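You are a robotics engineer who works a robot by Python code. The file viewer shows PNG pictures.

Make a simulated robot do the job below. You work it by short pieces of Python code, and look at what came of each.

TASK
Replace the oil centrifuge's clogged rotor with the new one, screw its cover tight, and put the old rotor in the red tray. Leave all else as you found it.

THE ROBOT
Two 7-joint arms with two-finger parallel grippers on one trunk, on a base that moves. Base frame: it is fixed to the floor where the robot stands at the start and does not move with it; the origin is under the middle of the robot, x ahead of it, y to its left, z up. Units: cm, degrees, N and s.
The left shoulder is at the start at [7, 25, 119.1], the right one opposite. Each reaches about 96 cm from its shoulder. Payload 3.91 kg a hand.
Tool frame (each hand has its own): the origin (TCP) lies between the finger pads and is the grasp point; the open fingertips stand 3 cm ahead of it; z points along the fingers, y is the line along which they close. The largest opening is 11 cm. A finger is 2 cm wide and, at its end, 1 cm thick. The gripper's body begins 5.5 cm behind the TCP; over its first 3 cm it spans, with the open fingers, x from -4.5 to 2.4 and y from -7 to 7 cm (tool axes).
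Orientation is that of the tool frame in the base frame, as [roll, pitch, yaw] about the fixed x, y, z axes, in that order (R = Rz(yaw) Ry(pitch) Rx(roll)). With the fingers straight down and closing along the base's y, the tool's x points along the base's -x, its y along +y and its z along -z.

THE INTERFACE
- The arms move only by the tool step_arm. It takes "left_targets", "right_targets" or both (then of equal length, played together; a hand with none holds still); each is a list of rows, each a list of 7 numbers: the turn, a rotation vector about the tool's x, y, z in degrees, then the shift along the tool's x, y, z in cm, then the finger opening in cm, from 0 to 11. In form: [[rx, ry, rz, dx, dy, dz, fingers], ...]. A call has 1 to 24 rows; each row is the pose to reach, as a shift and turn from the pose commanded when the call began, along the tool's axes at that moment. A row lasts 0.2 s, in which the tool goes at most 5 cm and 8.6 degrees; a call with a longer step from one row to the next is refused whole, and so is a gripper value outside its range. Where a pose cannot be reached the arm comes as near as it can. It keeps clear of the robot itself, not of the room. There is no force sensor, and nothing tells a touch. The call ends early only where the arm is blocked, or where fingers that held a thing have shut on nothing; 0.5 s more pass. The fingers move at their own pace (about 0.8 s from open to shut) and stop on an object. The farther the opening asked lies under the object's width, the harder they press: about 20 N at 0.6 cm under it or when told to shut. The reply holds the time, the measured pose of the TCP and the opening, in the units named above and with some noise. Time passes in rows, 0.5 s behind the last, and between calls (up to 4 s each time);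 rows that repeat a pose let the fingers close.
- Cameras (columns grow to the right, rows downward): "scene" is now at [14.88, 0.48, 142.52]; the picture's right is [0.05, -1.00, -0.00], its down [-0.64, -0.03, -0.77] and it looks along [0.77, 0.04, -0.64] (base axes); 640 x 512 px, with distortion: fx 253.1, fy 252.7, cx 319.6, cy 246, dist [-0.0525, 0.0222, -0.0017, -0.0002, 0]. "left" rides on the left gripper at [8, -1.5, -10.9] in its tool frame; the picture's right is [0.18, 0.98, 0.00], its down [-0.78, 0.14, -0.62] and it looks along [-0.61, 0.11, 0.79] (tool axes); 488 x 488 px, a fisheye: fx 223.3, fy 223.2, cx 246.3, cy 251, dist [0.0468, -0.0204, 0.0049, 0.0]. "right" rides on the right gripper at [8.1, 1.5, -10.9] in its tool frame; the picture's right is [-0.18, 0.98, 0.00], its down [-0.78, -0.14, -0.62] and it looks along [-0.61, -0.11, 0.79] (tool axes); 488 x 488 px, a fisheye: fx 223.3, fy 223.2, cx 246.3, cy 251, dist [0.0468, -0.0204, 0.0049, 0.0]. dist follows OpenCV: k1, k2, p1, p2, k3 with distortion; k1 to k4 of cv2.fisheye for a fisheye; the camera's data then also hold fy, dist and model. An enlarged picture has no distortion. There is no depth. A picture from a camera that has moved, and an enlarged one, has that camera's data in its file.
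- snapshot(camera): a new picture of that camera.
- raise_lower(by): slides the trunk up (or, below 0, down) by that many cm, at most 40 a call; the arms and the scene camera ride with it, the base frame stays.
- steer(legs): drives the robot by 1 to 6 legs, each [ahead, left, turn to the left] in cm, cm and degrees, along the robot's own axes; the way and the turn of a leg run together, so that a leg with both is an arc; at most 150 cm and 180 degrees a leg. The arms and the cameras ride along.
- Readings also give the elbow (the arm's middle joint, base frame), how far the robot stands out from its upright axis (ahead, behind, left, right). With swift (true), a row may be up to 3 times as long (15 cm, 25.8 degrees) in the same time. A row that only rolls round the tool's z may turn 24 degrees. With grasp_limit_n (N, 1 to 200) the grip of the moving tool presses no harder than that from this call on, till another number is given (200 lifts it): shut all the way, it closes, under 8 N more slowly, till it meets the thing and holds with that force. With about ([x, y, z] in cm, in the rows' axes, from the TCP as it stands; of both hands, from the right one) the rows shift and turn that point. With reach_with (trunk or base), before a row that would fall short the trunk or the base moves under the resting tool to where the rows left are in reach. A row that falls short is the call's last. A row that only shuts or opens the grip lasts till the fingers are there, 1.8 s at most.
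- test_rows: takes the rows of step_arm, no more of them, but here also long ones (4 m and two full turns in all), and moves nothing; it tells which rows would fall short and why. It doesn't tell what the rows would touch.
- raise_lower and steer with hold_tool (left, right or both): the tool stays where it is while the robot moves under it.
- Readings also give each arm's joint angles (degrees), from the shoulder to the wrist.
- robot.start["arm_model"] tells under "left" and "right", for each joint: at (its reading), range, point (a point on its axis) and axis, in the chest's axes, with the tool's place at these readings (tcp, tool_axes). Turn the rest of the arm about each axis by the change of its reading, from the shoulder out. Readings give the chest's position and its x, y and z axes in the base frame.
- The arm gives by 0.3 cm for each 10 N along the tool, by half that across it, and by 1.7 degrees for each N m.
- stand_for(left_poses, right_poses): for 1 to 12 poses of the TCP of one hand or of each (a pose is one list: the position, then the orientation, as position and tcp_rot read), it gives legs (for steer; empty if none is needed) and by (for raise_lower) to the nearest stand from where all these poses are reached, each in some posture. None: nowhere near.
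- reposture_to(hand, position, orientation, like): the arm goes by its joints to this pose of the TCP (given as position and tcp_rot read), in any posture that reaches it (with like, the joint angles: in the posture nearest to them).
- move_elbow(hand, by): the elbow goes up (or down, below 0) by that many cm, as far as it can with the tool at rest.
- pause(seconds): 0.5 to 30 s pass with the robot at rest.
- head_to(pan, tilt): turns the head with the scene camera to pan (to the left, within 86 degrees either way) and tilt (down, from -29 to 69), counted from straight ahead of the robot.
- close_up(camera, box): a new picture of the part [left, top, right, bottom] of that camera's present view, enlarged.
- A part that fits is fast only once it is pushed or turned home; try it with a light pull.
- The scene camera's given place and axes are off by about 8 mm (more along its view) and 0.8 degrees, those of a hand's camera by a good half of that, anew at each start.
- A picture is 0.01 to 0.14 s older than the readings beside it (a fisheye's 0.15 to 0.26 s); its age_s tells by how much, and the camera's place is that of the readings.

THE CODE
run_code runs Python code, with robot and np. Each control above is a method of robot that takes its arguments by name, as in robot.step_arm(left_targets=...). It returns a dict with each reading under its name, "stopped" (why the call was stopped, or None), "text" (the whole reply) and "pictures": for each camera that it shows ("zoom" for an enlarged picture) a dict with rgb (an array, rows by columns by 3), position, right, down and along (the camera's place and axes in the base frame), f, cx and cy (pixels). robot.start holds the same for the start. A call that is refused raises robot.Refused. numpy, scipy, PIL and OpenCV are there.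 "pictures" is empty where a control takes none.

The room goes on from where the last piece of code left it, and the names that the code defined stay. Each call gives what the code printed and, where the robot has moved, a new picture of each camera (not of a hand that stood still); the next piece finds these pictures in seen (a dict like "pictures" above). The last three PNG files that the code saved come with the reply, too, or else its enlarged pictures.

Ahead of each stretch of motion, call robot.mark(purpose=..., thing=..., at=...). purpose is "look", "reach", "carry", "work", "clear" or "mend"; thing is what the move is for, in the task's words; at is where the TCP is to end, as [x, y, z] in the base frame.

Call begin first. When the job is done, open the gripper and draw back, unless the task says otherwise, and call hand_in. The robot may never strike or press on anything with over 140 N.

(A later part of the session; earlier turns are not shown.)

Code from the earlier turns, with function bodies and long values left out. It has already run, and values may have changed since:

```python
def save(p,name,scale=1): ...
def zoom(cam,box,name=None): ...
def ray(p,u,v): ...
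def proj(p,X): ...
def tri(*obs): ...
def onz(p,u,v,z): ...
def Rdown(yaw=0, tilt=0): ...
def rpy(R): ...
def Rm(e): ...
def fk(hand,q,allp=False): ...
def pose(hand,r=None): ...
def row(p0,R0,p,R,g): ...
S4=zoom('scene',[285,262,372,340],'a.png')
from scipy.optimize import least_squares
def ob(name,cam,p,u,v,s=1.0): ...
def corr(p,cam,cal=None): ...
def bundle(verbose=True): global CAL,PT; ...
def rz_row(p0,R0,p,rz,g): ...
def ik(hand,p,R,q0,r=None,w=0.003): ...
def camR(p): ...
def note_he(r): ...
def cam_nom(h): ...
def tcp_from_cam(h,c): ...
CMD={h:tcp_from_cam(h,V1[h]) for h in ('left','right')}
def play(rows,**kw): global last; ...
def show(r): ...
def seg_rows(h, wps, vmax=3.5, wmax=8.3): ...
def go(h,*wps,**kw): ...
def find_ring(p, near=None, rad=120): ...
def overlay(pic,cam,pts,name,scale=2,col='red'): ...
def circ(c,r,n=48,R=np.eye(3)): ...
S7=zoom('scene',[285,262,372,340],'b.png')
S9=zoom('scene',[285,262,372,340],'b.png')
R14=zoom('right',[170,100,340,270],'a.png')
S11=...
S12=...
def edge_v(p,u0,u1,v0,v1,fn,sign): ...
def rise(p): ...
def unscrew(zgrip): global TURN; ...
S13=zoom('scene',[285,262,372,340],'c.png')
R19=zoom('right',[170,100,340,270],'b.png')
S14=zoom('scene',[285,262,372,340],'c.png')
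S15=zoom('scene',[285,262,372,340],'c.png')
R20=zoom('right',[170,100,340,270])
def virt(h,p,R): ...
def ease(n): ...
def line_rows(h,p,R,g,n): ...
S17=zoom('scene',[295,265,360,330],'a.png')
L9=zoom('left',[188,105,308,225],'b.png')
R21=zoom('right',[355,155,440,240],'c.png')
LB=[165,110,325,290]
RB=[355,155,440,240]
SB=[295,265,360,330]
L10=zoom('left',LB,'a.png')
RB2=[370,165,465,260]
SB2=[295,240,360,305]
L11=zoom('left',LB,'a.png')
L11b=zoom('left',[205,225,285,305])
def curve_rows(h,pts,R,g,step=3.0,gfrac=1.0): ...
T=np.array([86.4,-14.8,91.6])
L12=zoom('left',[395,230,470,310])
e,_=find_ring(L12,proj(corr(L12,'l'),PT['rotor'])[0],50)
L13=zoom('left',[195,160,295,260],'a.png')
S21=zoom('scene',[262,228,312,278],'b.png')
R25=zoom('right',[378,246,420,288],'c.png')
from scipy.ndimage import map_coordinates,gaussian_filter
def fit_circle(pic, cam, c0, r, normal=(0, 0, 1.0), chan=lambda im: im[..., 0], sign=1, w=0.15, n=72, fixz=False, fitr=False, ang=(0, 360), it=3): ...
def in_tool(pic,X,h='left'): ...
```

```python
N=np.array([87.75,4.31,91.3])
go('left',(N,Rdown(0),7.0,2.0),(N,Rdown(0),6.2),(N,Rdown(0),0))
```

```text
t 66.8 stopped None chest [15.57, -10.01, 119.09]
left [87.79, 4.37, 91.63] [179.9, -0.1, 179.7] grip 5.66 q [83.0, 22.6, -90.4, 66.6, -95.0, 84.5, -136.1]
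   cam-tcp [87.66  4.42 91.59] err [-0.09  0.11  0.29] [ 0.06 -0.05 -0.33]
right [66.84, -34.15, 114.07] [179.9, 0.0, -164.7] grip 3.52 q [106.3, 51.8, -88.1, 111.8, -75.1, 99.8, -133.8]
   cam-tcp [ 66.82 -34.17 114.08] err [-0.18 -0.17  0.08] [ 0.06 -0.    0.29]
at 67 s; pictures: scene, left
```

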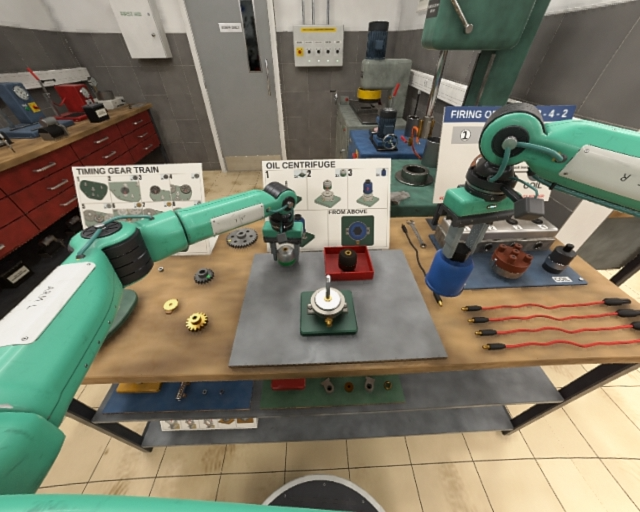

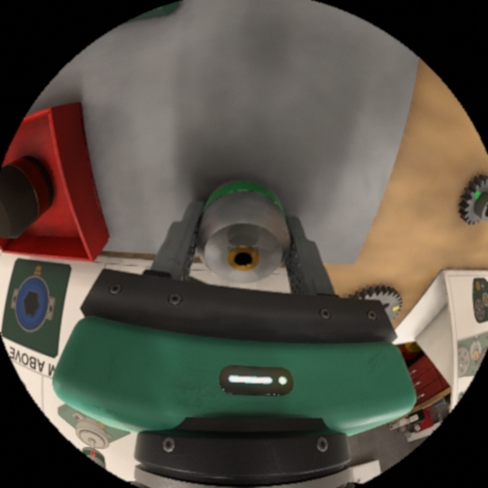

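```python
L14=zoom('left',LB,'a.png');S22=zoom('scene',[262,228,312,278],'b.png');L14b=zoom('left',[205,225,285,305],'c.png')
def inhand(pic,**kw):
    p,R=tcp_from_cam('left',pic);c0=p+R@np.array([-0.18,-0.138,-1.4])
    a_=fit_circle(pic,'l',c0,r=0.895,sign=-1,chan=lambda im:im[...,0]-im[...,2],w=0.25,it=4)
    b_=fit_circle(pic,'l',a_[0],r=0.53,sign=1,w=0.2,it=4)
    return [(in_tool(pic,x[0]).round(3),round(x[2],4),x[3]) for x in (a_,b_)]
print('old',inhand(L11b));print('new',inhand(L14b))
```

```text
old [(array([-0.08 , -0.142, -1.561]), 0.0068, 72), (array([-0.442, -0.093, -1.104]), 0.0009, 72)]
new [(array([-0.129, -0.104, -1.269]), 0.0053, 72), (array([-0.272, -0.079, -1.104]), 0.0012, 72)]
at 67 s; pictures: a.png, b.png, c.png
```

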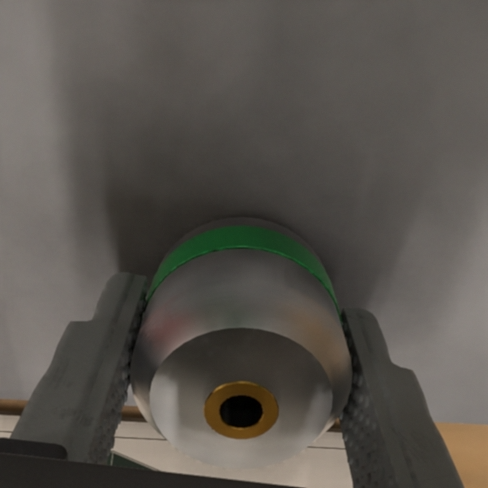

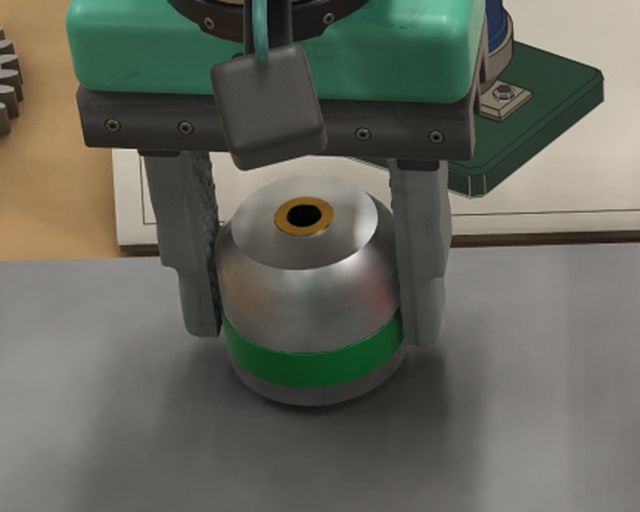

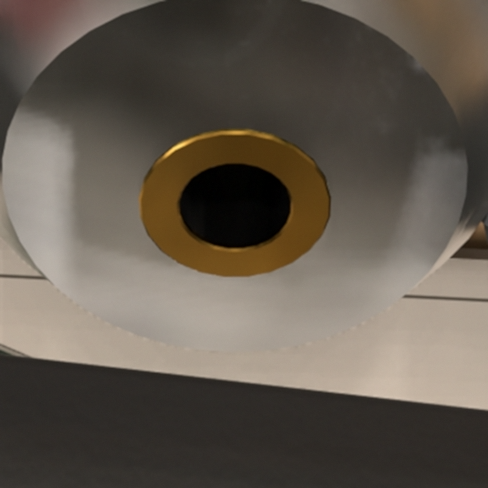

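```python
robot.mark(purpose='carry',thing="new rotor",at=[68.6,-9.27,98.3])
rows=curve_rows('left',[[87.6,4.25,95],[84.5,2.2,103.5],[76,-4,108.2],[69.6,-8.6,108.2],[68.7,-9.24,106.6]],Rdown(0),0,step=2.6)
play({'left':rows})
```

```text
t 70.1 stopped None chest [15.4, -9.95, 119.08]
left [68.64, -9.14, 106.83] [180.0, -0.1, 179.7] grip 5.66 q [94.3, 20.0, -84.8, 100.5, -85.0, 95.7, -99.5]
   cam-tcp [ 68.51  -9.27 106.73] err [-0.19 -0.03  0.13] [-0.04 -0.03 -0.26]
right [66.86, -34.17, 114.06] [179.8, -0.1, -164.7] grip 3.52 q [106.3, 51.8, -88.1, 111.8, -75.2, 99.7, -133.8]
   cam-tcp [ 66.84 -34.19 114.07] err [-0.16 -0.19  0.07] [0.08 0.01 0.3 ]
at 70 s; pictures: scene, left
```

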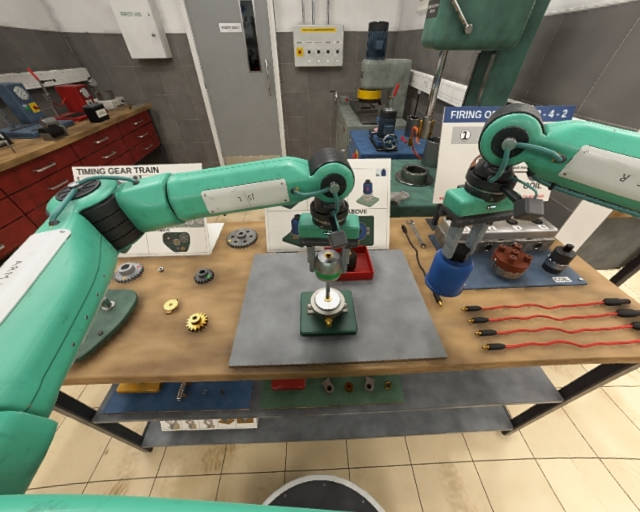

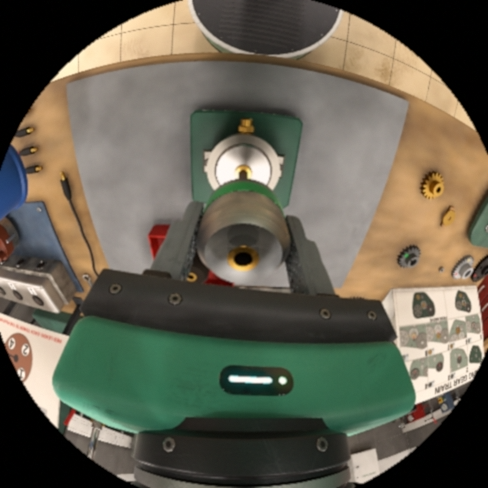

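```python
L15=zoom('left',LB,'a.png');R26=zoom('right',RB2,'b.png');S23=zoom('scene',SB2,'c.png');L15b=zoom('left',[205,225,285,305])
print('new',inhand(L15b))
print(tcp_from_cam('left',L15)[0],rpy(tcp_from_cam('left',L15)[1]))
```

```text
new [(array([-0.116, -0.107, -1.288]), 0.0043, 72), (array([-0.254, -0.085, -1.128]), 0.0036, 72)]
[ 68.51321215  -9.27409705 106.73390847] [-1.79960366e+02  3.50230298e-02  1.79740130e+02]
at 70 s; pictures: a.png, b.png, c.png
```

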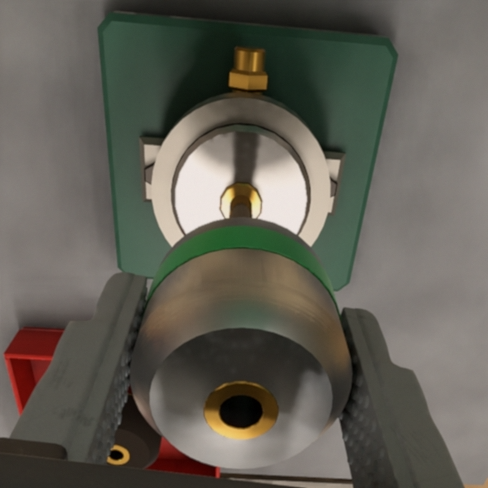

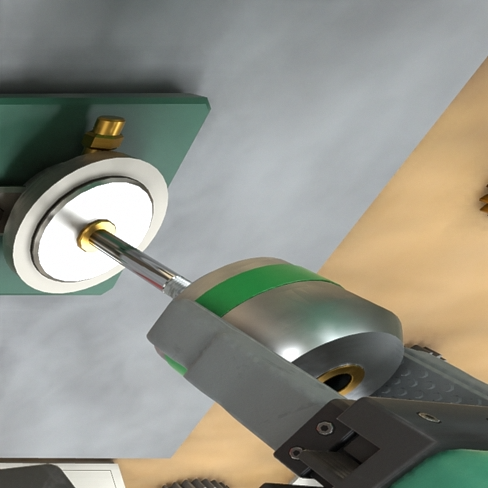

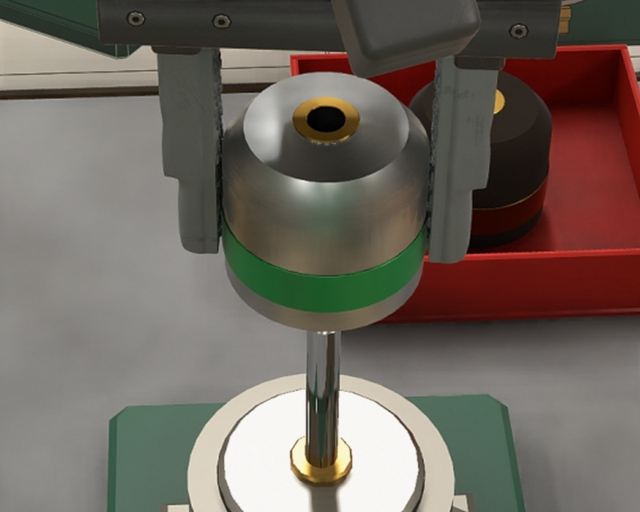

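```python
gray=lambda im:im.mean(2)
yel=lambda im:im[...,0]-im[...,2]
grn=lambda im:im[...,1]-im[...,0]
def tri2(pa,ca,Xa,pb,cb,Xb):
    qa,qb=corr(pa,ca),corr(pb,cb);return tri((qa,*proj(qa,Xa)[0]),(qb,*proj(qb,Xb)[0]))
out={}
for nm,pic,cm in (('S',S23,'s'),('R',R26,'r'),('L',L15,'l'),('Lold',L11,'l'),('Lseat',L10,'l'),('L9',L9,'l')):
    ang=(100,260) if nm in('Lseat','L9') else (80,280) if cm=='l' else (0,360) if cm=='r' else (-105,105)
    c_=fit_circle(pic,cm,[68.63,-9.3,93.3],4.27,chan=gray,sign=-1,w=0.3,fixz=True,fitr=True,ang=ang,it=4);out[nm]=c_[0];print(nm,'flange',c_, in_tool(pic,c_[0]).round(3) if cm=='l' else '')
print('flange tri',tri2(S23,'s',out['S'],R26,'r',out['R']))
rs=fit_circle(S23,'s',onz(corr(S23,'s'),326,118,108.05),0.53,sign=1,fixz=True,w=.2);rr=fit_circle(R26,'r',onz(corr(R26,'r'),338,381,108.05),0.53,chan=yel,sign=1,fixz=True,w=.2,ang=(100,290))
print('ring',rs,rr,tri2(S23,'s',rs[0],R26,'r',rr[0]))
print('collar',tri((corr(S23,'s'),321,458),(corr(R26,'r'),97,236)))
bs=fit_circle(S23,'s',[68.6,-9.3,104.85],2.8,chan=grn,sign=1,fixz=True,w=.35,ang=(100,260),it=4);br=fit_circle(R26,'r',[68.6,-9.3,104.85],2.8,chan=grn,sign=1,fixz=True,w=.35,ang=(175,235),it=4);bl=fit_circle(L15,'l',[68.7,-9.4,104.85],2.8,chan=grn,sign=1,fixz=True,w=.35,ang=(130,250),it=4)
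print('band',bs,br,bl)
for pic,cm,nm,cs in ((S23,'s','a.png',(out['S'],rs[0],bs[0])),(R26,'r','b.png',(out['R'],rr[0],br[0]))):
    overlay(pic,cm,circ(cs[0],4.27)+circ(cs[1],.53,16)+circ(cs[2],2.8),nm)
```

```text
S flange (array([68.49233652, -9.29103   , 93.3       ]), np.float64(4.162796726973859), 0.004175723204199677, 71) 
R flange (array([68.61007858, -9.53257089, 93.3       ]), np.float64(4.1625146114226395), 0.004038863780953861, 71) 
L flange (array([68.38056151, -9.55418866, 93.3       ]), np.float64(4.074116965942091), 0.0072430971579589, 71) [ 0.14  -0.271 13.434]
Lold flange (array([68.84675926, -9.47145279, 93.3       ]), np.float64(4.1789603160595385), 0.007618615177096721, 71) [-0.175 -0.197 14.658]
Lseat flange (array([68.16405278, -9.42459158, 93.3       ]), np.float64(3.9627051793133545), 0.03170163119484615, 62) [ 0.302 -0.178  5.037]
L9 flange (array([68.63184491, -9.28626667, 93.3       ]), np.float64(4.147625108944435), 0.005068953691760747, 71) [-0.163 -0.016 13.845]
flange tri (array([68.71, -9.29, 93.01]), [0.0, 0.0])
ring (array([ 68.73516895,  -9.21739667, 108.05      ]), 0.53, 0.00801905541078779, 72) (array([ 68.92305127,  -8.65885735, 108.05      ]), 0.53, 0.018381282760582263, 69) (array([ 68.64,  -9.2 , 108.29]), [0.12, 0.12])
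collar (array([68.68, -9.29, 93.92]), [0.01, 0.01])
band (array([ 68.86523733,  -9.22657939, 104.85      ]), 2.8, 0.005036405454217796, 72) (array([ 68.8671223 ,  -8.58865419, 104.85      ]), 2.8, 0.00392543625466879, 72) (array([ 68.67811857,  -9.39309011, 104.85      ]), 2.8, 0.001289543563056661, 72)
at 70 s; pictures: a.png, b.png
```

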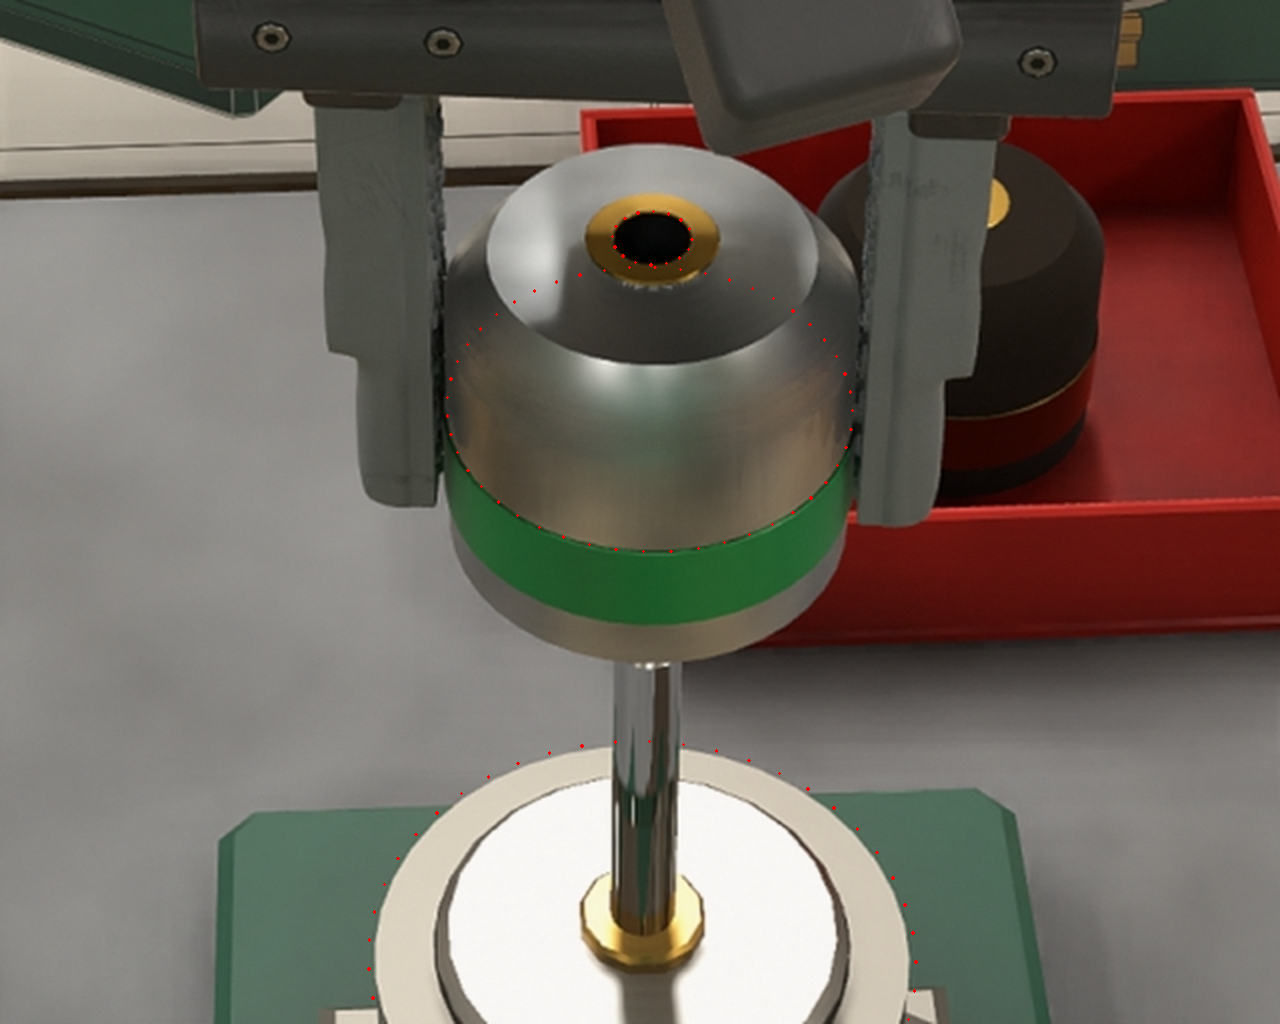

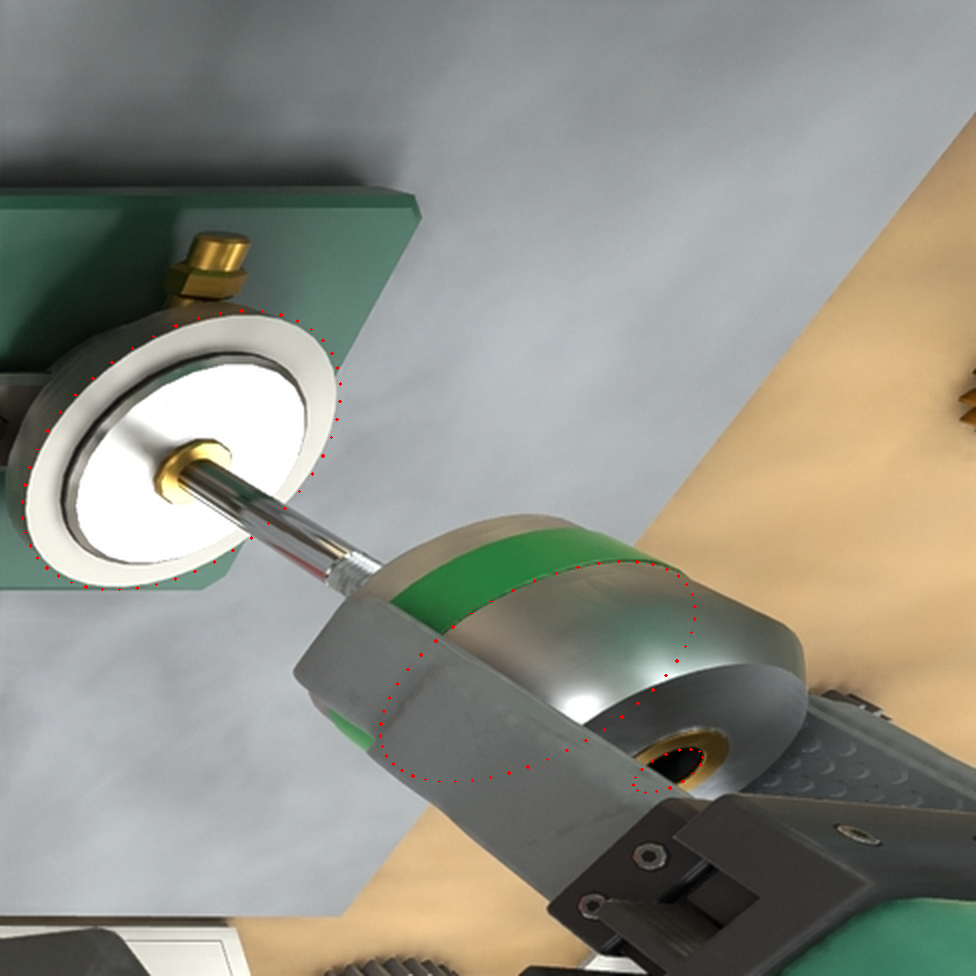

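```python
def flange(pic,cm):
    return fit_circle(pic,cm,[68.68,-9.3,93.0],4.19,chan=gray,sign=-1,w=0.25,fixz=True,fitr=True,ang=(100,330) if cm=='r' else (60,300),it=4)[0]
def lateral(pic,cm,X,ref):
    o=corr(pic,cm)['position'];d=(ref-o)[:2];L=np.linalg.norm(d);d/=L;n=np.array([-d[1],d[0]]);v=(np.array(X)-o)[:2];return n,float(n@v/(d@v)*L)
fS=flange(S17,'s');fR=flange(R21,'r');print(fS,fR)
tS=lateral(S17,'s',onz(corr(S17,'s'),324.5,89,101.7),fS);tR=lateral(R21,'r',onz(corr(R21,'r'),313,357,101.7),fR);print('tip',tS,tR)
bS=lateral(S23,'s',bs[0],out['S']);bR=lateral(R26,'r',br[0],out['R']);print('band',bS,bR)
print('ring',lateral(S23,'s',rs[0],out['S']),lateral(R26,'r',rr[0],out['R']))
r2=fit_circle(R26,'r',onz(corr(R26,'r'),338,383,108.2),0.895,chan=yel,sign=-1,fixz=True,w=.25,ang=(90,250));print(r2,lateral(R26,'r',r2[0],out['R']))
print('offset',np.linalg.solve(np.array([bS[0],bR[0]]),[bS[1]-tS[1]*1.35,bR[1]-tR[1]*1.35]))
for nm,pic in (('L15',L15),('L11',L11)):
    c_=fit_circle(pic,'l',[68.7,-9.4,93.93],1.0,chan=lambda im:im[...,2],sign=1,w=0.25,fixz=True,fitr=True,ang=(60,300),it=4);print(nm,c_,in_tool(pic,c_[0]))
```

```text
[68.71726687 -9.28844347 93.        ] [68.67488198 -9.18211139 93.        ]
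tip (array([-0.01219099,  0.99992569]), -0.010036788485116414) (array([-0.93071179,  0.36575342]), 0.005992243641484892)
band (array([-0.01220648,  0.9999255 ]), 0.05932460133481828) (array([-0.92980739,  0.36804649]), 0.10470083114315198)
ring (array([-0.01220648,  0.9999255 ]), 0.07022409648838125) (array([-0.92980739,  0.36804649]), 0.02956522895955972)
(array([ 68.76584454,  -8.9254391 , 108.2       ]), 0.895, 0.009463672953657576, 72) (array([-0.92980739,  0.36804649]), 0.07688117792477978)
offset [-0.07542104  0.071959  ]
L15 (array([68.40616382, -9.54573391, 93.93      ]), np.float64(0.9618768139618044), 0.012310824991514702, 71) [ 0.11364179 -0.26326247 12.80402657]
L11 (array([68.90268026, -9.45728595, 93.93      ]), np.float64(1.0047103946396863), 0.013193463201241484, 72) [-0.2335762  -0.18024605 14.02878274]
at 70 s; pictures: none, as the robot has not moved
```

```python
go('left',([68.79,-9.29,106.25],Rdown(0),0),([68.79,-9.29,105.25],Rdown(0),0,0.35))
```

```text
t 71.2 stopped None chest [15.39, -9.95, 119.07]
left [68.75, -9.2, 105.46] [180.0, -0.1, 179.7] grip 5.66 q [93.2, 19.9, -85.5, 100.4, -86.3, 94.8, -99.7]
   cam-tcp [ 68.63  -9.27 105.41] err [-0.16  0.02  0.16] [ 0.02  0.   -0.37]
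right [66.85, -34.17, 114.06] [179.9, 0.0, -164.7] grip 3.52 q [106.3, 51.8, -88.1, 111.8, -75.2, 99.7, -133.8]
   cam-tcp [ 66.83 -34.19 114.07] err [-0.17 -0.19  0.07] [ 0.08 -0.    0.3 ]
at 71 s; pictures: scene, left
```

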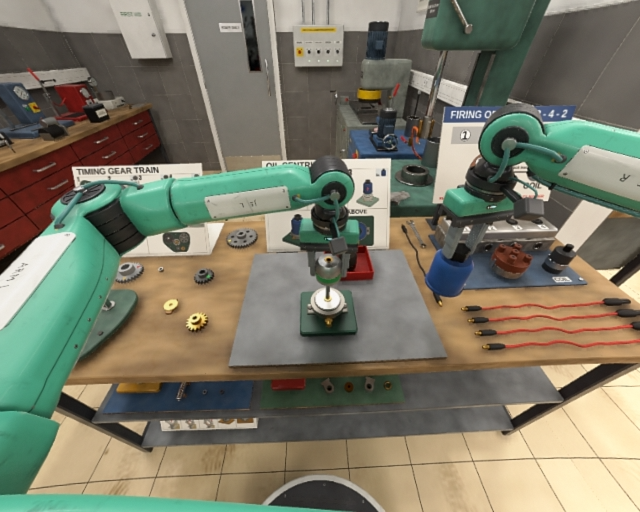

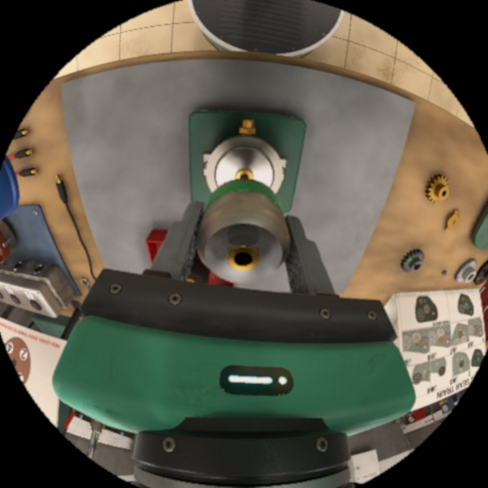

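```python
L16=zoom('left',LB,'a.png');R27=zoom('right',RB2,'b.png');S24=zoom('scene',SB2,'c.png');L16b=zoom('left',[205,225,285,305])
print('new',inhand(L16b))
print(tcp_from_cam('left',L16)[0],rpy(tcp_from_cam('left',L16)[1]))
def band_off(S,R,z):
    bs=fit_circle(S,'s',[68.75,-9.25,z],2.8,chan=grn,sign=1,fixz=True,w=.35,ang=(100,260),it=4)[0];br=fit_circle(R,'r',[68.75,-9.0,z],2.8,chan=grn,sign=1,fixz=True,w=.35,ang=(175,235),it=4)[0]
    bS=lateral(S,'s',bs,out['S']);bR=lateral(R,'r',br,out['R'])
    return bs.round(2),br.round(2),np.linalg.solve(np.array([bS[0],bR[0]]),[bS[1],bR[1]]).round(3)
print(band_off(S24,R27,103.6))
```

```text
new [(array([-0.115, -0.106, -1.289]), 0.0061, 72), (array([-0.266, -0.083, -1.115]), 0.0037, 72)]
[ 68.6286739   -9.26827638 105.41000564] [ 1.79980948e+02 -3.44324921e-03  1.79630783e+02]
(array([ 68.91,  -9.3 , 103.6 ]), array([ 68.89,  -8.85, 103.6 ]), array([ 0.003, -0.018]))
at 71 s; pictures: a.png, b.png, c.png
```

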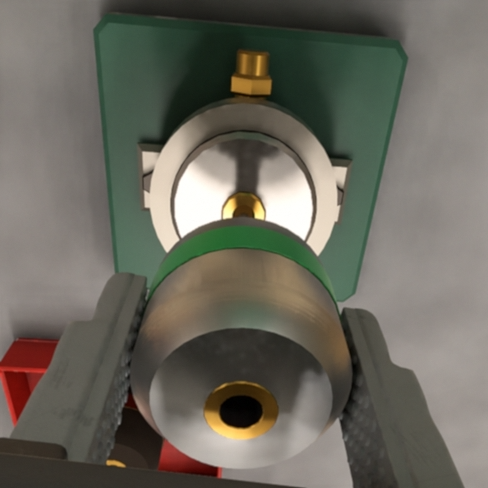

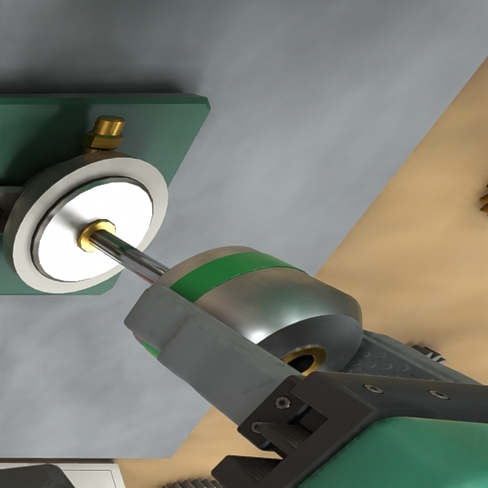

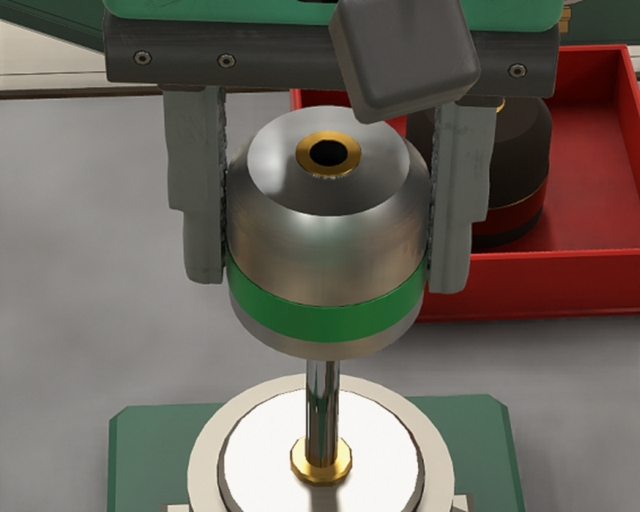

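```python
go('left',([68.78,-9.27,99.2],Rdown(0),0,0.9),([68.78,-9.26,97.9],Rdown(0),0,0.45))
```

```text
t 73.4 stopped None chest [15.58, -10.06, 118.97]
left [68.65, -9.22, 98.35] [180.0, -0.1, 179.7] grip 5.66 q [88.3, 20.2, -90.2, 100.9, -91.9, 89.4, -99.6]
   cam-tcp [68.81 -9.27 98.35] err [ 0.03 -0.01  0.45] [ 0.07 -0.07 -0.39]
right [66.84, -34.17, 114.07] [179.9, 0.0, -164.7] grip 3.52 q [106.3, 51.7, -88.1, 111.7, -75.1, 99.8, -133.8]
   cam-tcp [ 66.82 -34.19 114.08] err [-0.18 -0.19  0.08] [ 0.08 -0.    0.3 ]
at 73 s; pictures: scene, left
```

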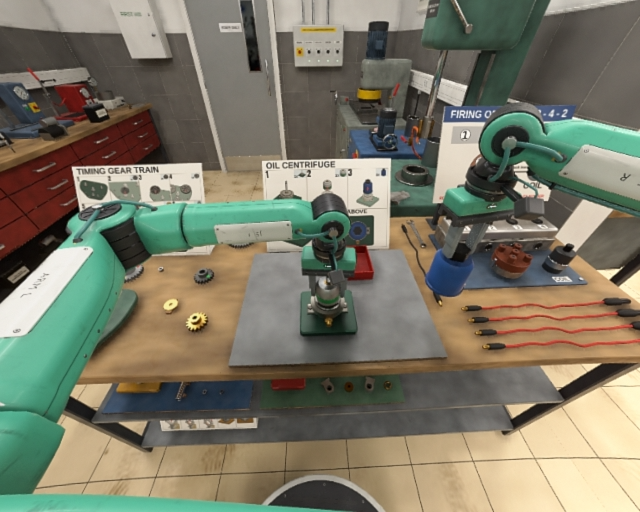

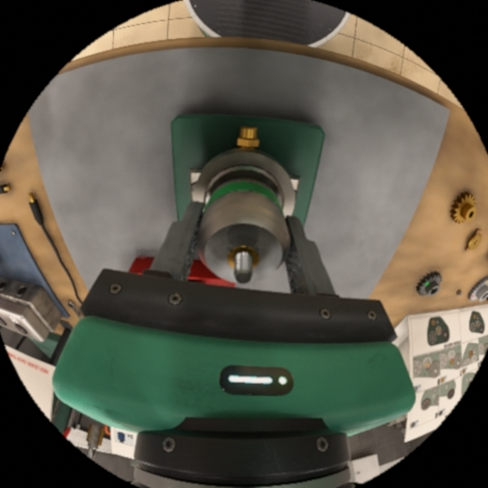

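```python
L17=zoom('left',LB,'a.png');R28=zoom('right',RB,'b.png');S25=zoom('scene',SB,'c.png')
```

```text
at 73 s; pictures: a.png, b.png, c.png
```

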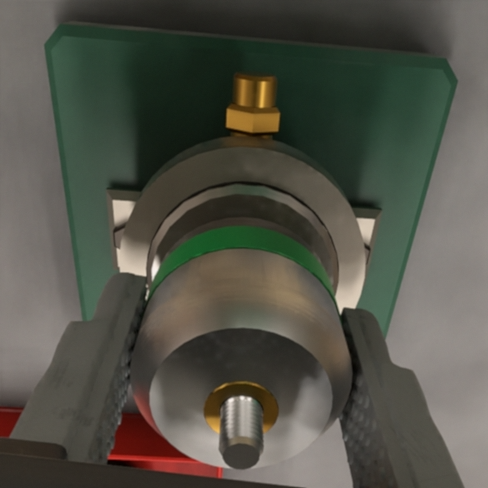

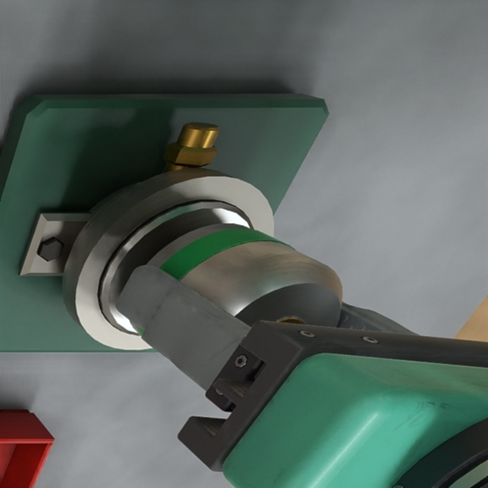

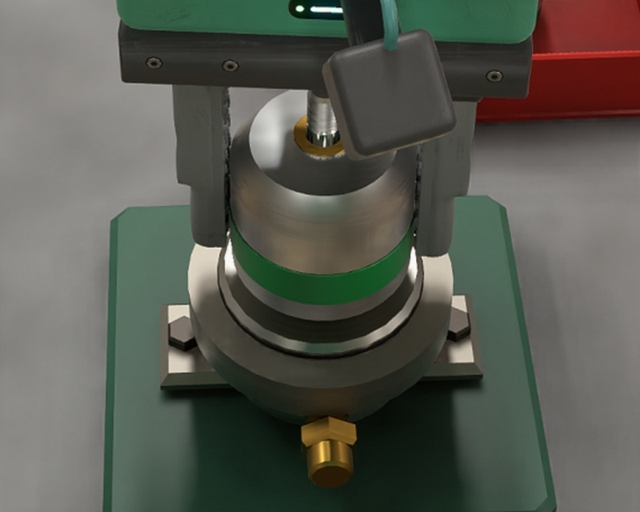

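```python
print(proj(virt('left',[69,17,111],Rdown(0)),[[68.6,-9.25,z] for z in (94,102,109)]).round(0).tolist())
robot.mark(purpose='clear',thing="new rotor",at=[68.7,-9.26,106.5])
go('left',([68.75,-9.26,98.15],Rdown(0),0),([68.75,-9.26,98.15],Rdown(0),8.2),([68.7,-9.26,106.5],Rdown(0),8.5,2.8))
robot.mark(purpose='carry',thing="oil centrifuge's cover",at=[68.6,-9.26,105.1])
rows={'right':line_rows('right',[68.7,-9.24,114.8],Rdown(65),0,10),'left':line_rows('left',[69,17,111],Rdown(0),8.5,10)}
t=robot.test_rows(left_targets=rows['left'],right_targets=rows['right'])['text'];print(t)
if t.startswith('every'): play(rows)
```

```text
[[69.0, 150.0], [31.0, 169.0], [-12.0, 196.0]]
t 75.3 stopped None chest [15.6, -10.06, 118.96]
left [68.54, -9.16, 106.75] [179.9, -0.2, 179.7] grip 8.45 q [94.5, 20.0, -85.1, 100.3, -84.8, 95.6, -99.7]
   cam-tcp [ 68.65  -9.11 106.7 ] err [-0.05  0.15  0.2 ] [ 0.08  0.15 -0.39]
right [66.86, -34.17, 114.06] [179.9, -0.1, -164.7] grip 3.52 q [106.3, 51.7, -88.1, 111.7, -75.1, 99.8, -133.8]
   cam-tcp [ 66.84 -34.19 114.07] err [-0.16 -0.19  0.07] [0.08 0.01 0.3 ]
every row is in reach
t 78.5 stopped None chest [15.63, -9.79, 119.06]
left [68.84, 17.08, 111.13] [180.0, -0.2, 179.7] grip 8.45 q [96.6, 53.7, -80.8, 109.6, -81.5, 102.3, -123.3]
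   cam-tcp [ 68.84  17.17 111.16] err [-0.16  0.17  0.16] [ 0.01  0.1  -0.32]
right [68.57, -9.11, 114.94] [179.9, -0.2, -115.2] grip 3.52 q [103.8, 17.3, -84.6, 95.5, -76.0, 98.1, -165.0]
   cam-tcp [ 68.62  -9.09 114.86] err [-0.08  0.15  0.06] [-0.23  0.03 -0.07]
at 78 s; pictures: scene, right, left
```

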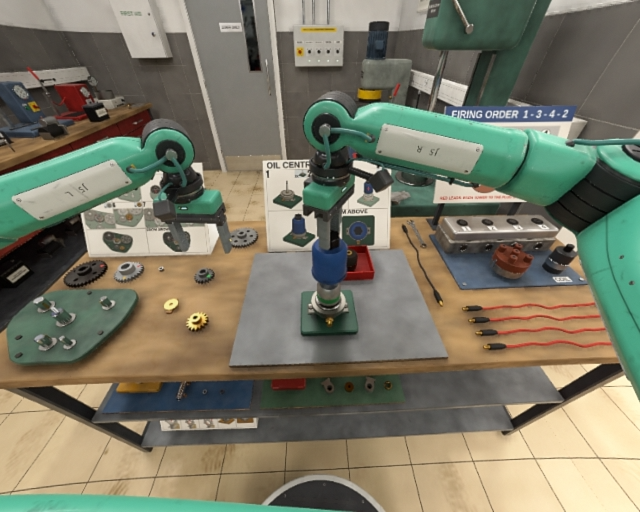

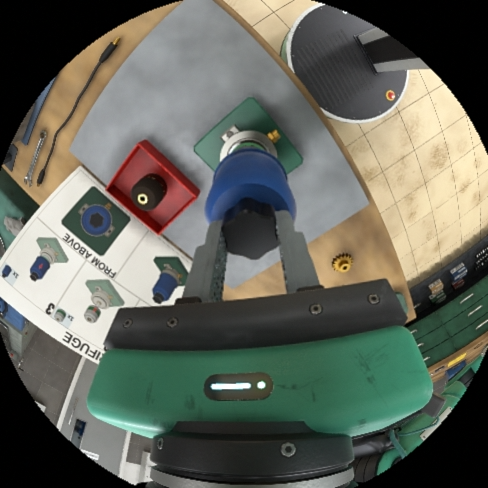

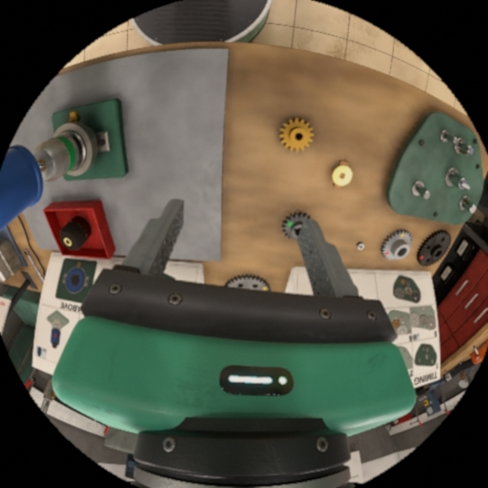

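```python
LB3=[10,115,140,245];SB3=[285,230,372,330]
L18=zoom('left',LB3,'a.png');S26=zoom('scene',SB3,'b.png');R29=zoom('right',[170,100,340,270],'c.png')
print(tcp_from_cam('right',R29)[0],rpy(tcp_from_cam('right',R29)[1]))
```

```text
[ 68.61730818  -9.0942566  114.86155841] [-179.92761581   -0.21626564 -115.0681852 ]
at 78 s; pictures: a.png, b.png, c.png
```

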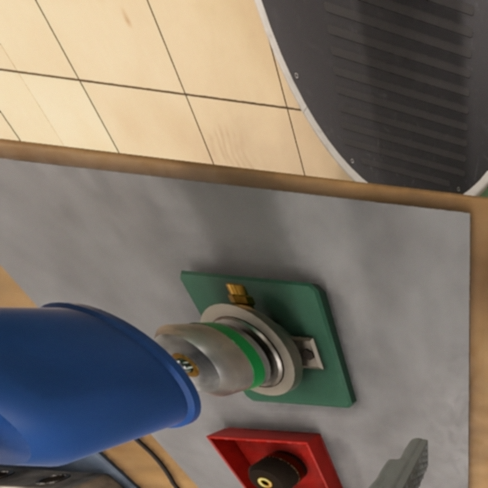

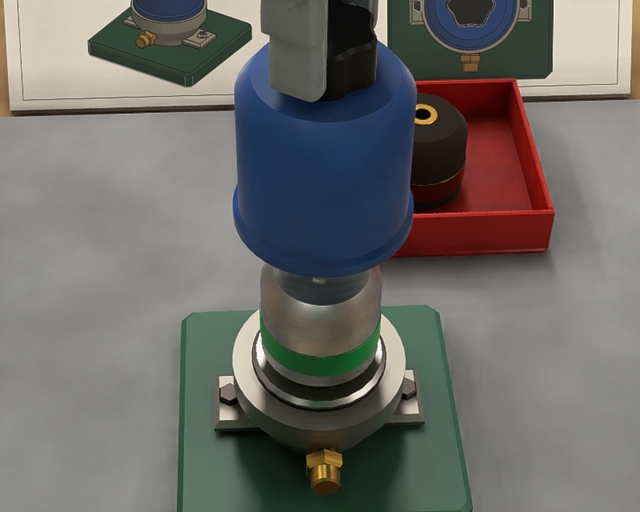

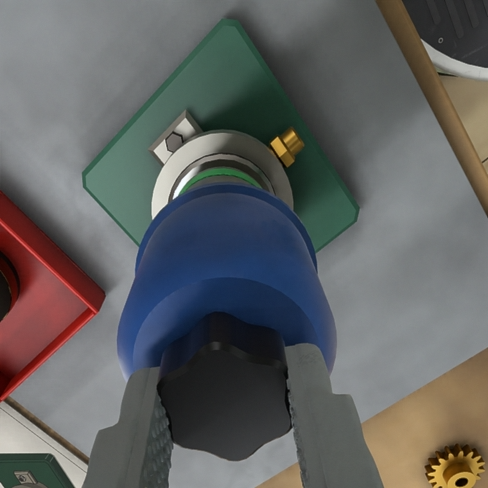

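```python
go('right',([68.68,-9.3,112],Rdown(65),0,1.5),([68.64,-9.28,106.1],Rdown(65),0,1.2))
```

```text
t 80.2 stopped None chest [15.55, -9.77, 119.19]
left [68.85, 17.09, 111.13] [180.0, -0.2, 179.7] grip 8.45 q [96.5, 53.7, -80.8, 109.6, -81.6, 102.2, -123.3]
   cam-tcp [ 68.84  17.17 111.15] err [-0.16  0.17  0.15] [ 0.    0.11 -0.32]
right [68.42, -9.15, 106.26] [179.9, -0.2, -115.2] grip 3.52 q [97.4, 18.2, -89.5, 99.3, -82.8, 91.8, -163.6]
   cam-tcp [ 68.47  -9.21 106.23] err [-0.17  0.07  0.13] [-0.18  0.17 -0.2 ]
at 80 s; pictures: scene, right
```

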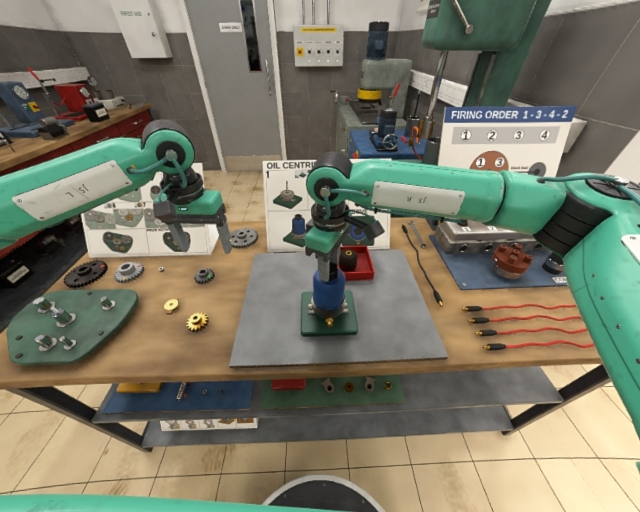

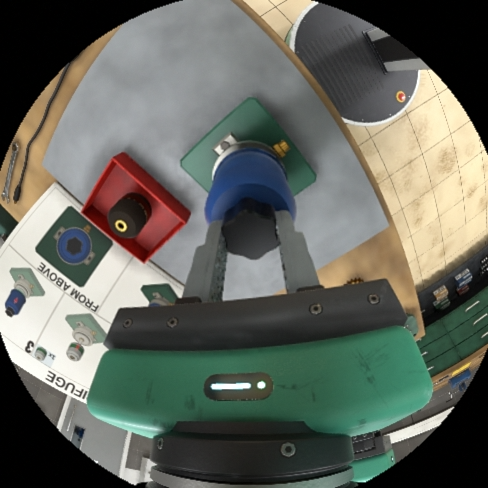

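```python
L19=zoom('left',[40,110,125,200],'a.png');S27=zoom('scene',[285,262,372,340],'b.png');R30=zoom('right',[170,100,340,270],'c.png')
print(tcp_from_cam('right',R30)[0],rpy(tcp_from_cam('right',R30)[1]))
blu=lambda im:im[...,2]-im[...,0]
def cover_y(S,rise_):
    f=fit_circle(S,'s',[68.7,-9.3,93.0],4.19,chan=lambda im:im[...,0],sign=-1,w=0.22,fixz=True,ang=(80,115),it=1)[0]
    q=corr(S,'s');im=np.asarray(S['rgb']).astype(float);res=[]
    for z,ch in ((93.0,None),(95+rise_,blu),(98.5+rise_,blu)):
        u,v=proj(q,[68.5,-9.3,z])[0];v=int(round(v));pr=(im[...,0] if ch is None else ch(im))[v-2:v+3].mean(0);g=np.gradient(gaussian_filter(pr,1))
        def pk(g,a,b):
            i=a+g[a:b].argmax();return i+0.5*(g[i-1]-g[i+1])/(g[i-1]-2*g[i]+g[i+1])
        ul,ur=pk(g,195,235),pk(-g,405,445);res.append(round(float(onz(q,(ul+ur)/2,v,z)[1]),2))
    return res
print(cover_y(S4,0),cover_y(S14,.5),cover_y(S15,1.1),cover_y(S27,1.6))
for nm,pic,uv in (('R19',R19,(162,175)),('R14',R14,(157,186)),('R20',R20,(160,178))):
    print(nm,in_tool(pic,onz(corr(pic,'r'),*uv,90.64),'right'),onz(corr(pic,'r'),*uv,90.64)-tcp_from_cam('right',pic)[0])
```

```text
[ 68.46558223  -9.20631336 106.22523673] [ 179.92392411   -0.23425262 -115.20057309]
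[-9.26, -9.21, -9.26] [-9.28, -9.24, -9.29] [-9.29, -9.29, -9.37] [-9.29, -9.3, -9.31]
R19 [ 3.9346104  -2.18175225 14.62549263] [  0.41438969  -4.41071033 -14.64650648]
R14 [ 3.65459    -2.41671578 13.99522668] [  0.63428946  -4.35736915 -13.98834958]
R20 [ 3.76113724 -2.35145362 15.03345809] [  0.66831124  -4.33291795 -15.04857241]
at 80 s; pictures: a.png, b.png, c.png
```

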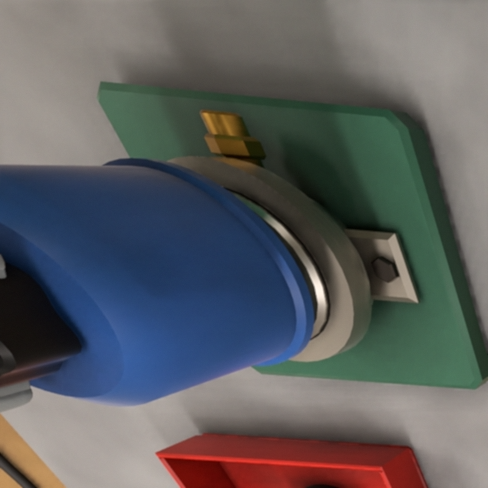

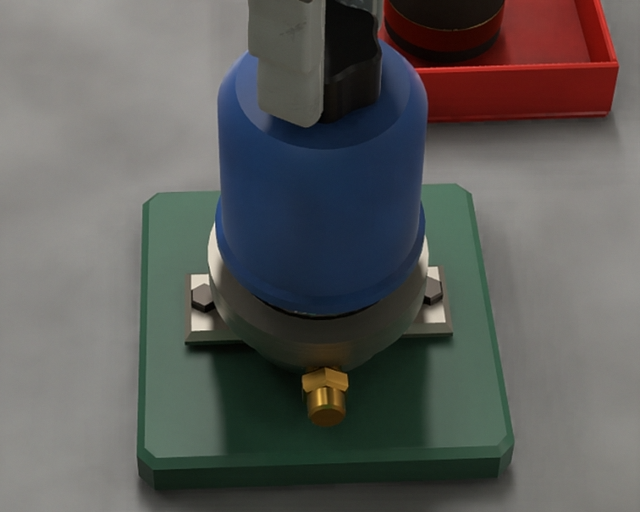

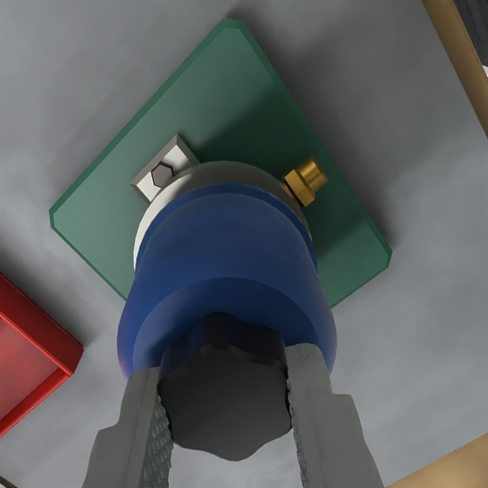

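```python
go('right',([68.79,-9.28,105.7],Rdown(65.2),0),([68.78,-9.28,104.75],Rdown(65.2),0,0.35))
S28=zoom('scene',[285,262,372,340],'b.png')
def rise2(p):
    ref=edge_v(p,165,205,175,210,lambda im:im[...,0],-1)
    rim=edge_v(p,305,335,305,339,blu,-1)
    return round(ref,2),round(rim-ref,2),round((144.95-(rim-ref))/16.5,3)
for n,p in (('0',S7),('320',S9),('630',S11),('930',S12),('1230',S13),('free',S15),('now',S28)): print(n,rise2(p),rise(p)[2])
print(cover_y(S28,.6))
```

```text
t 81.2 stopped None chest [15.54, -9.77, 119.2]
left [68.83, 17.08, 111.15] [180.0, -0.2, 179.7] grip 8.45 q [96.4, 53.7, -80.8, 109.6, -81.6, 102.2, -123.3]
   cam-tcp [ 68.83  17.18 111.17] err [-0.17  0.18  0.17] [ 0.    0.09 -0.32]
right [68.56, -9.19, 105.19] [179.9, -0.3, -114.7] grip 3.52 q [96.5, 18.2, -90.0, 99.1, -83.7, 91.2, -164.3]
   cam-tcp [ 68.61  -9.14 105.15] err [-0.17  0.14  0.4 ] [-0.29  0.16  0.17]
0 (np.float64(191.23), np.float64(145.11), np.float64(-0.01)) -13.15
320 (np.float64(190.69), np.float64(143.1), np.float64(0.112)) -16.02
630 (np.float64(191.21), np.float64(141.88), np.float64(0.186)) -17.6
930 (np.float64(191.94), np.float64(139.84), np.float64(0.31)) -20.16
1230 (np.float64(190.99), np.float64(137.87), np.float64(0.429)) -22.68
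free (np.float64(191.09), np.float64(127.97), np.float64(1.029)) -9.35
now (np.float64(191.28), np.float64(134.98), np.float64(0.604)) -25.33
[-9.29, -9.23, -9.29]
at 81 s; pictures: scene, right, b.png
```

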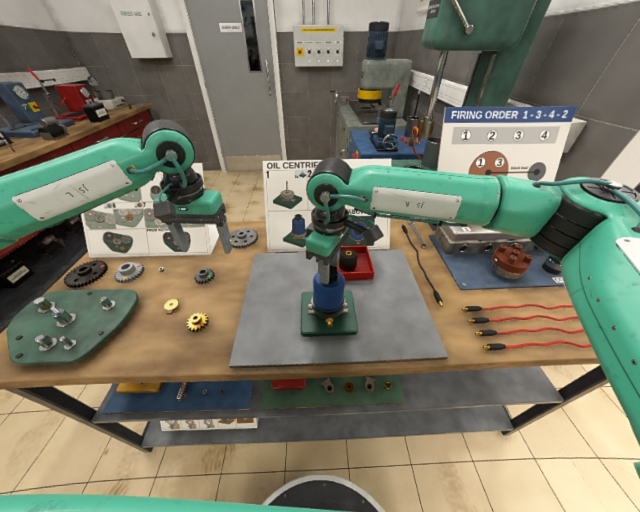

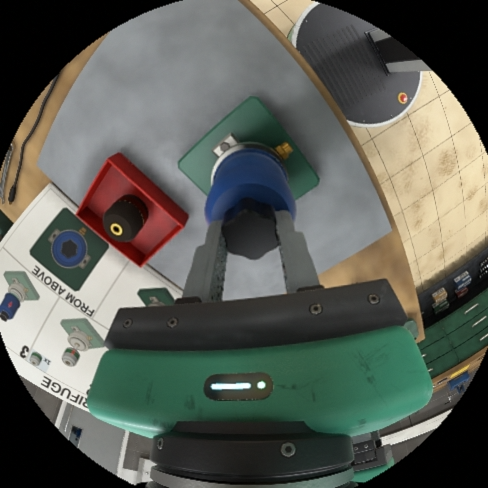

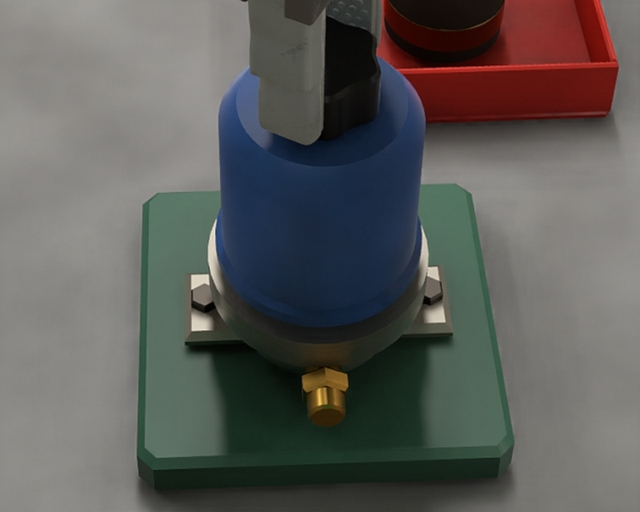

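```python
robot.mark(purpose='work',thing="oil centrifuge's cover",at=[68.6,-9.26,104.5])
p0,R0_=CMD['right'];tg=np.array([68.66,-9.26,104.63])
rows=[rz_row(p0,R0_,p0+f*(tg-p0),300*f,0) for f in [0.02,0.06]+list(np.linspace(0.06,1,15)[1:])]
try: play({'right':rows})
except robot.Refused as e:
    print(e);play({'right':[r_[:3]+[0,0]+r_[5:] for r_ in rows]})
CW=300
S29=zoom('scene',[285,262,372,340],'b.png');print(rise2(S29),rise(S29)[2],cover_y(S29,.5))
```

```text
t 84.8 stopped None chest [15.52, -9.74, 119.2]
left [68.83, 17.12, 111.12] [180.0, -0.2, 179.7] grip 8.45 q [96.4, 53.7, -80.8, 109.6, -81.6, 102.2, -123.3]
   cam-tcp [ 68.83  17.21 111.15] err [-0.17  0.21  0.15] [-0.    0.11 -0.31]
right [68.57, -9.03, 105.06] [180.0, -0.1, -54.8] grip 3.54 q [110.4, 16.3, -106.9, 99.4, -72.3, 76.6, 133.1]
   cam-tcp [ 68.46  -9.2  105.09] err [-0.2   0.06  0.46] [-0.12 -0.03 -0.07]
(np.float64(191.23), np.float64(136.96), np.float64(0.484)) -23.03 [-9.29, -9.25, -9.3]
at 85 s; pictures: scene, right, b.png
```

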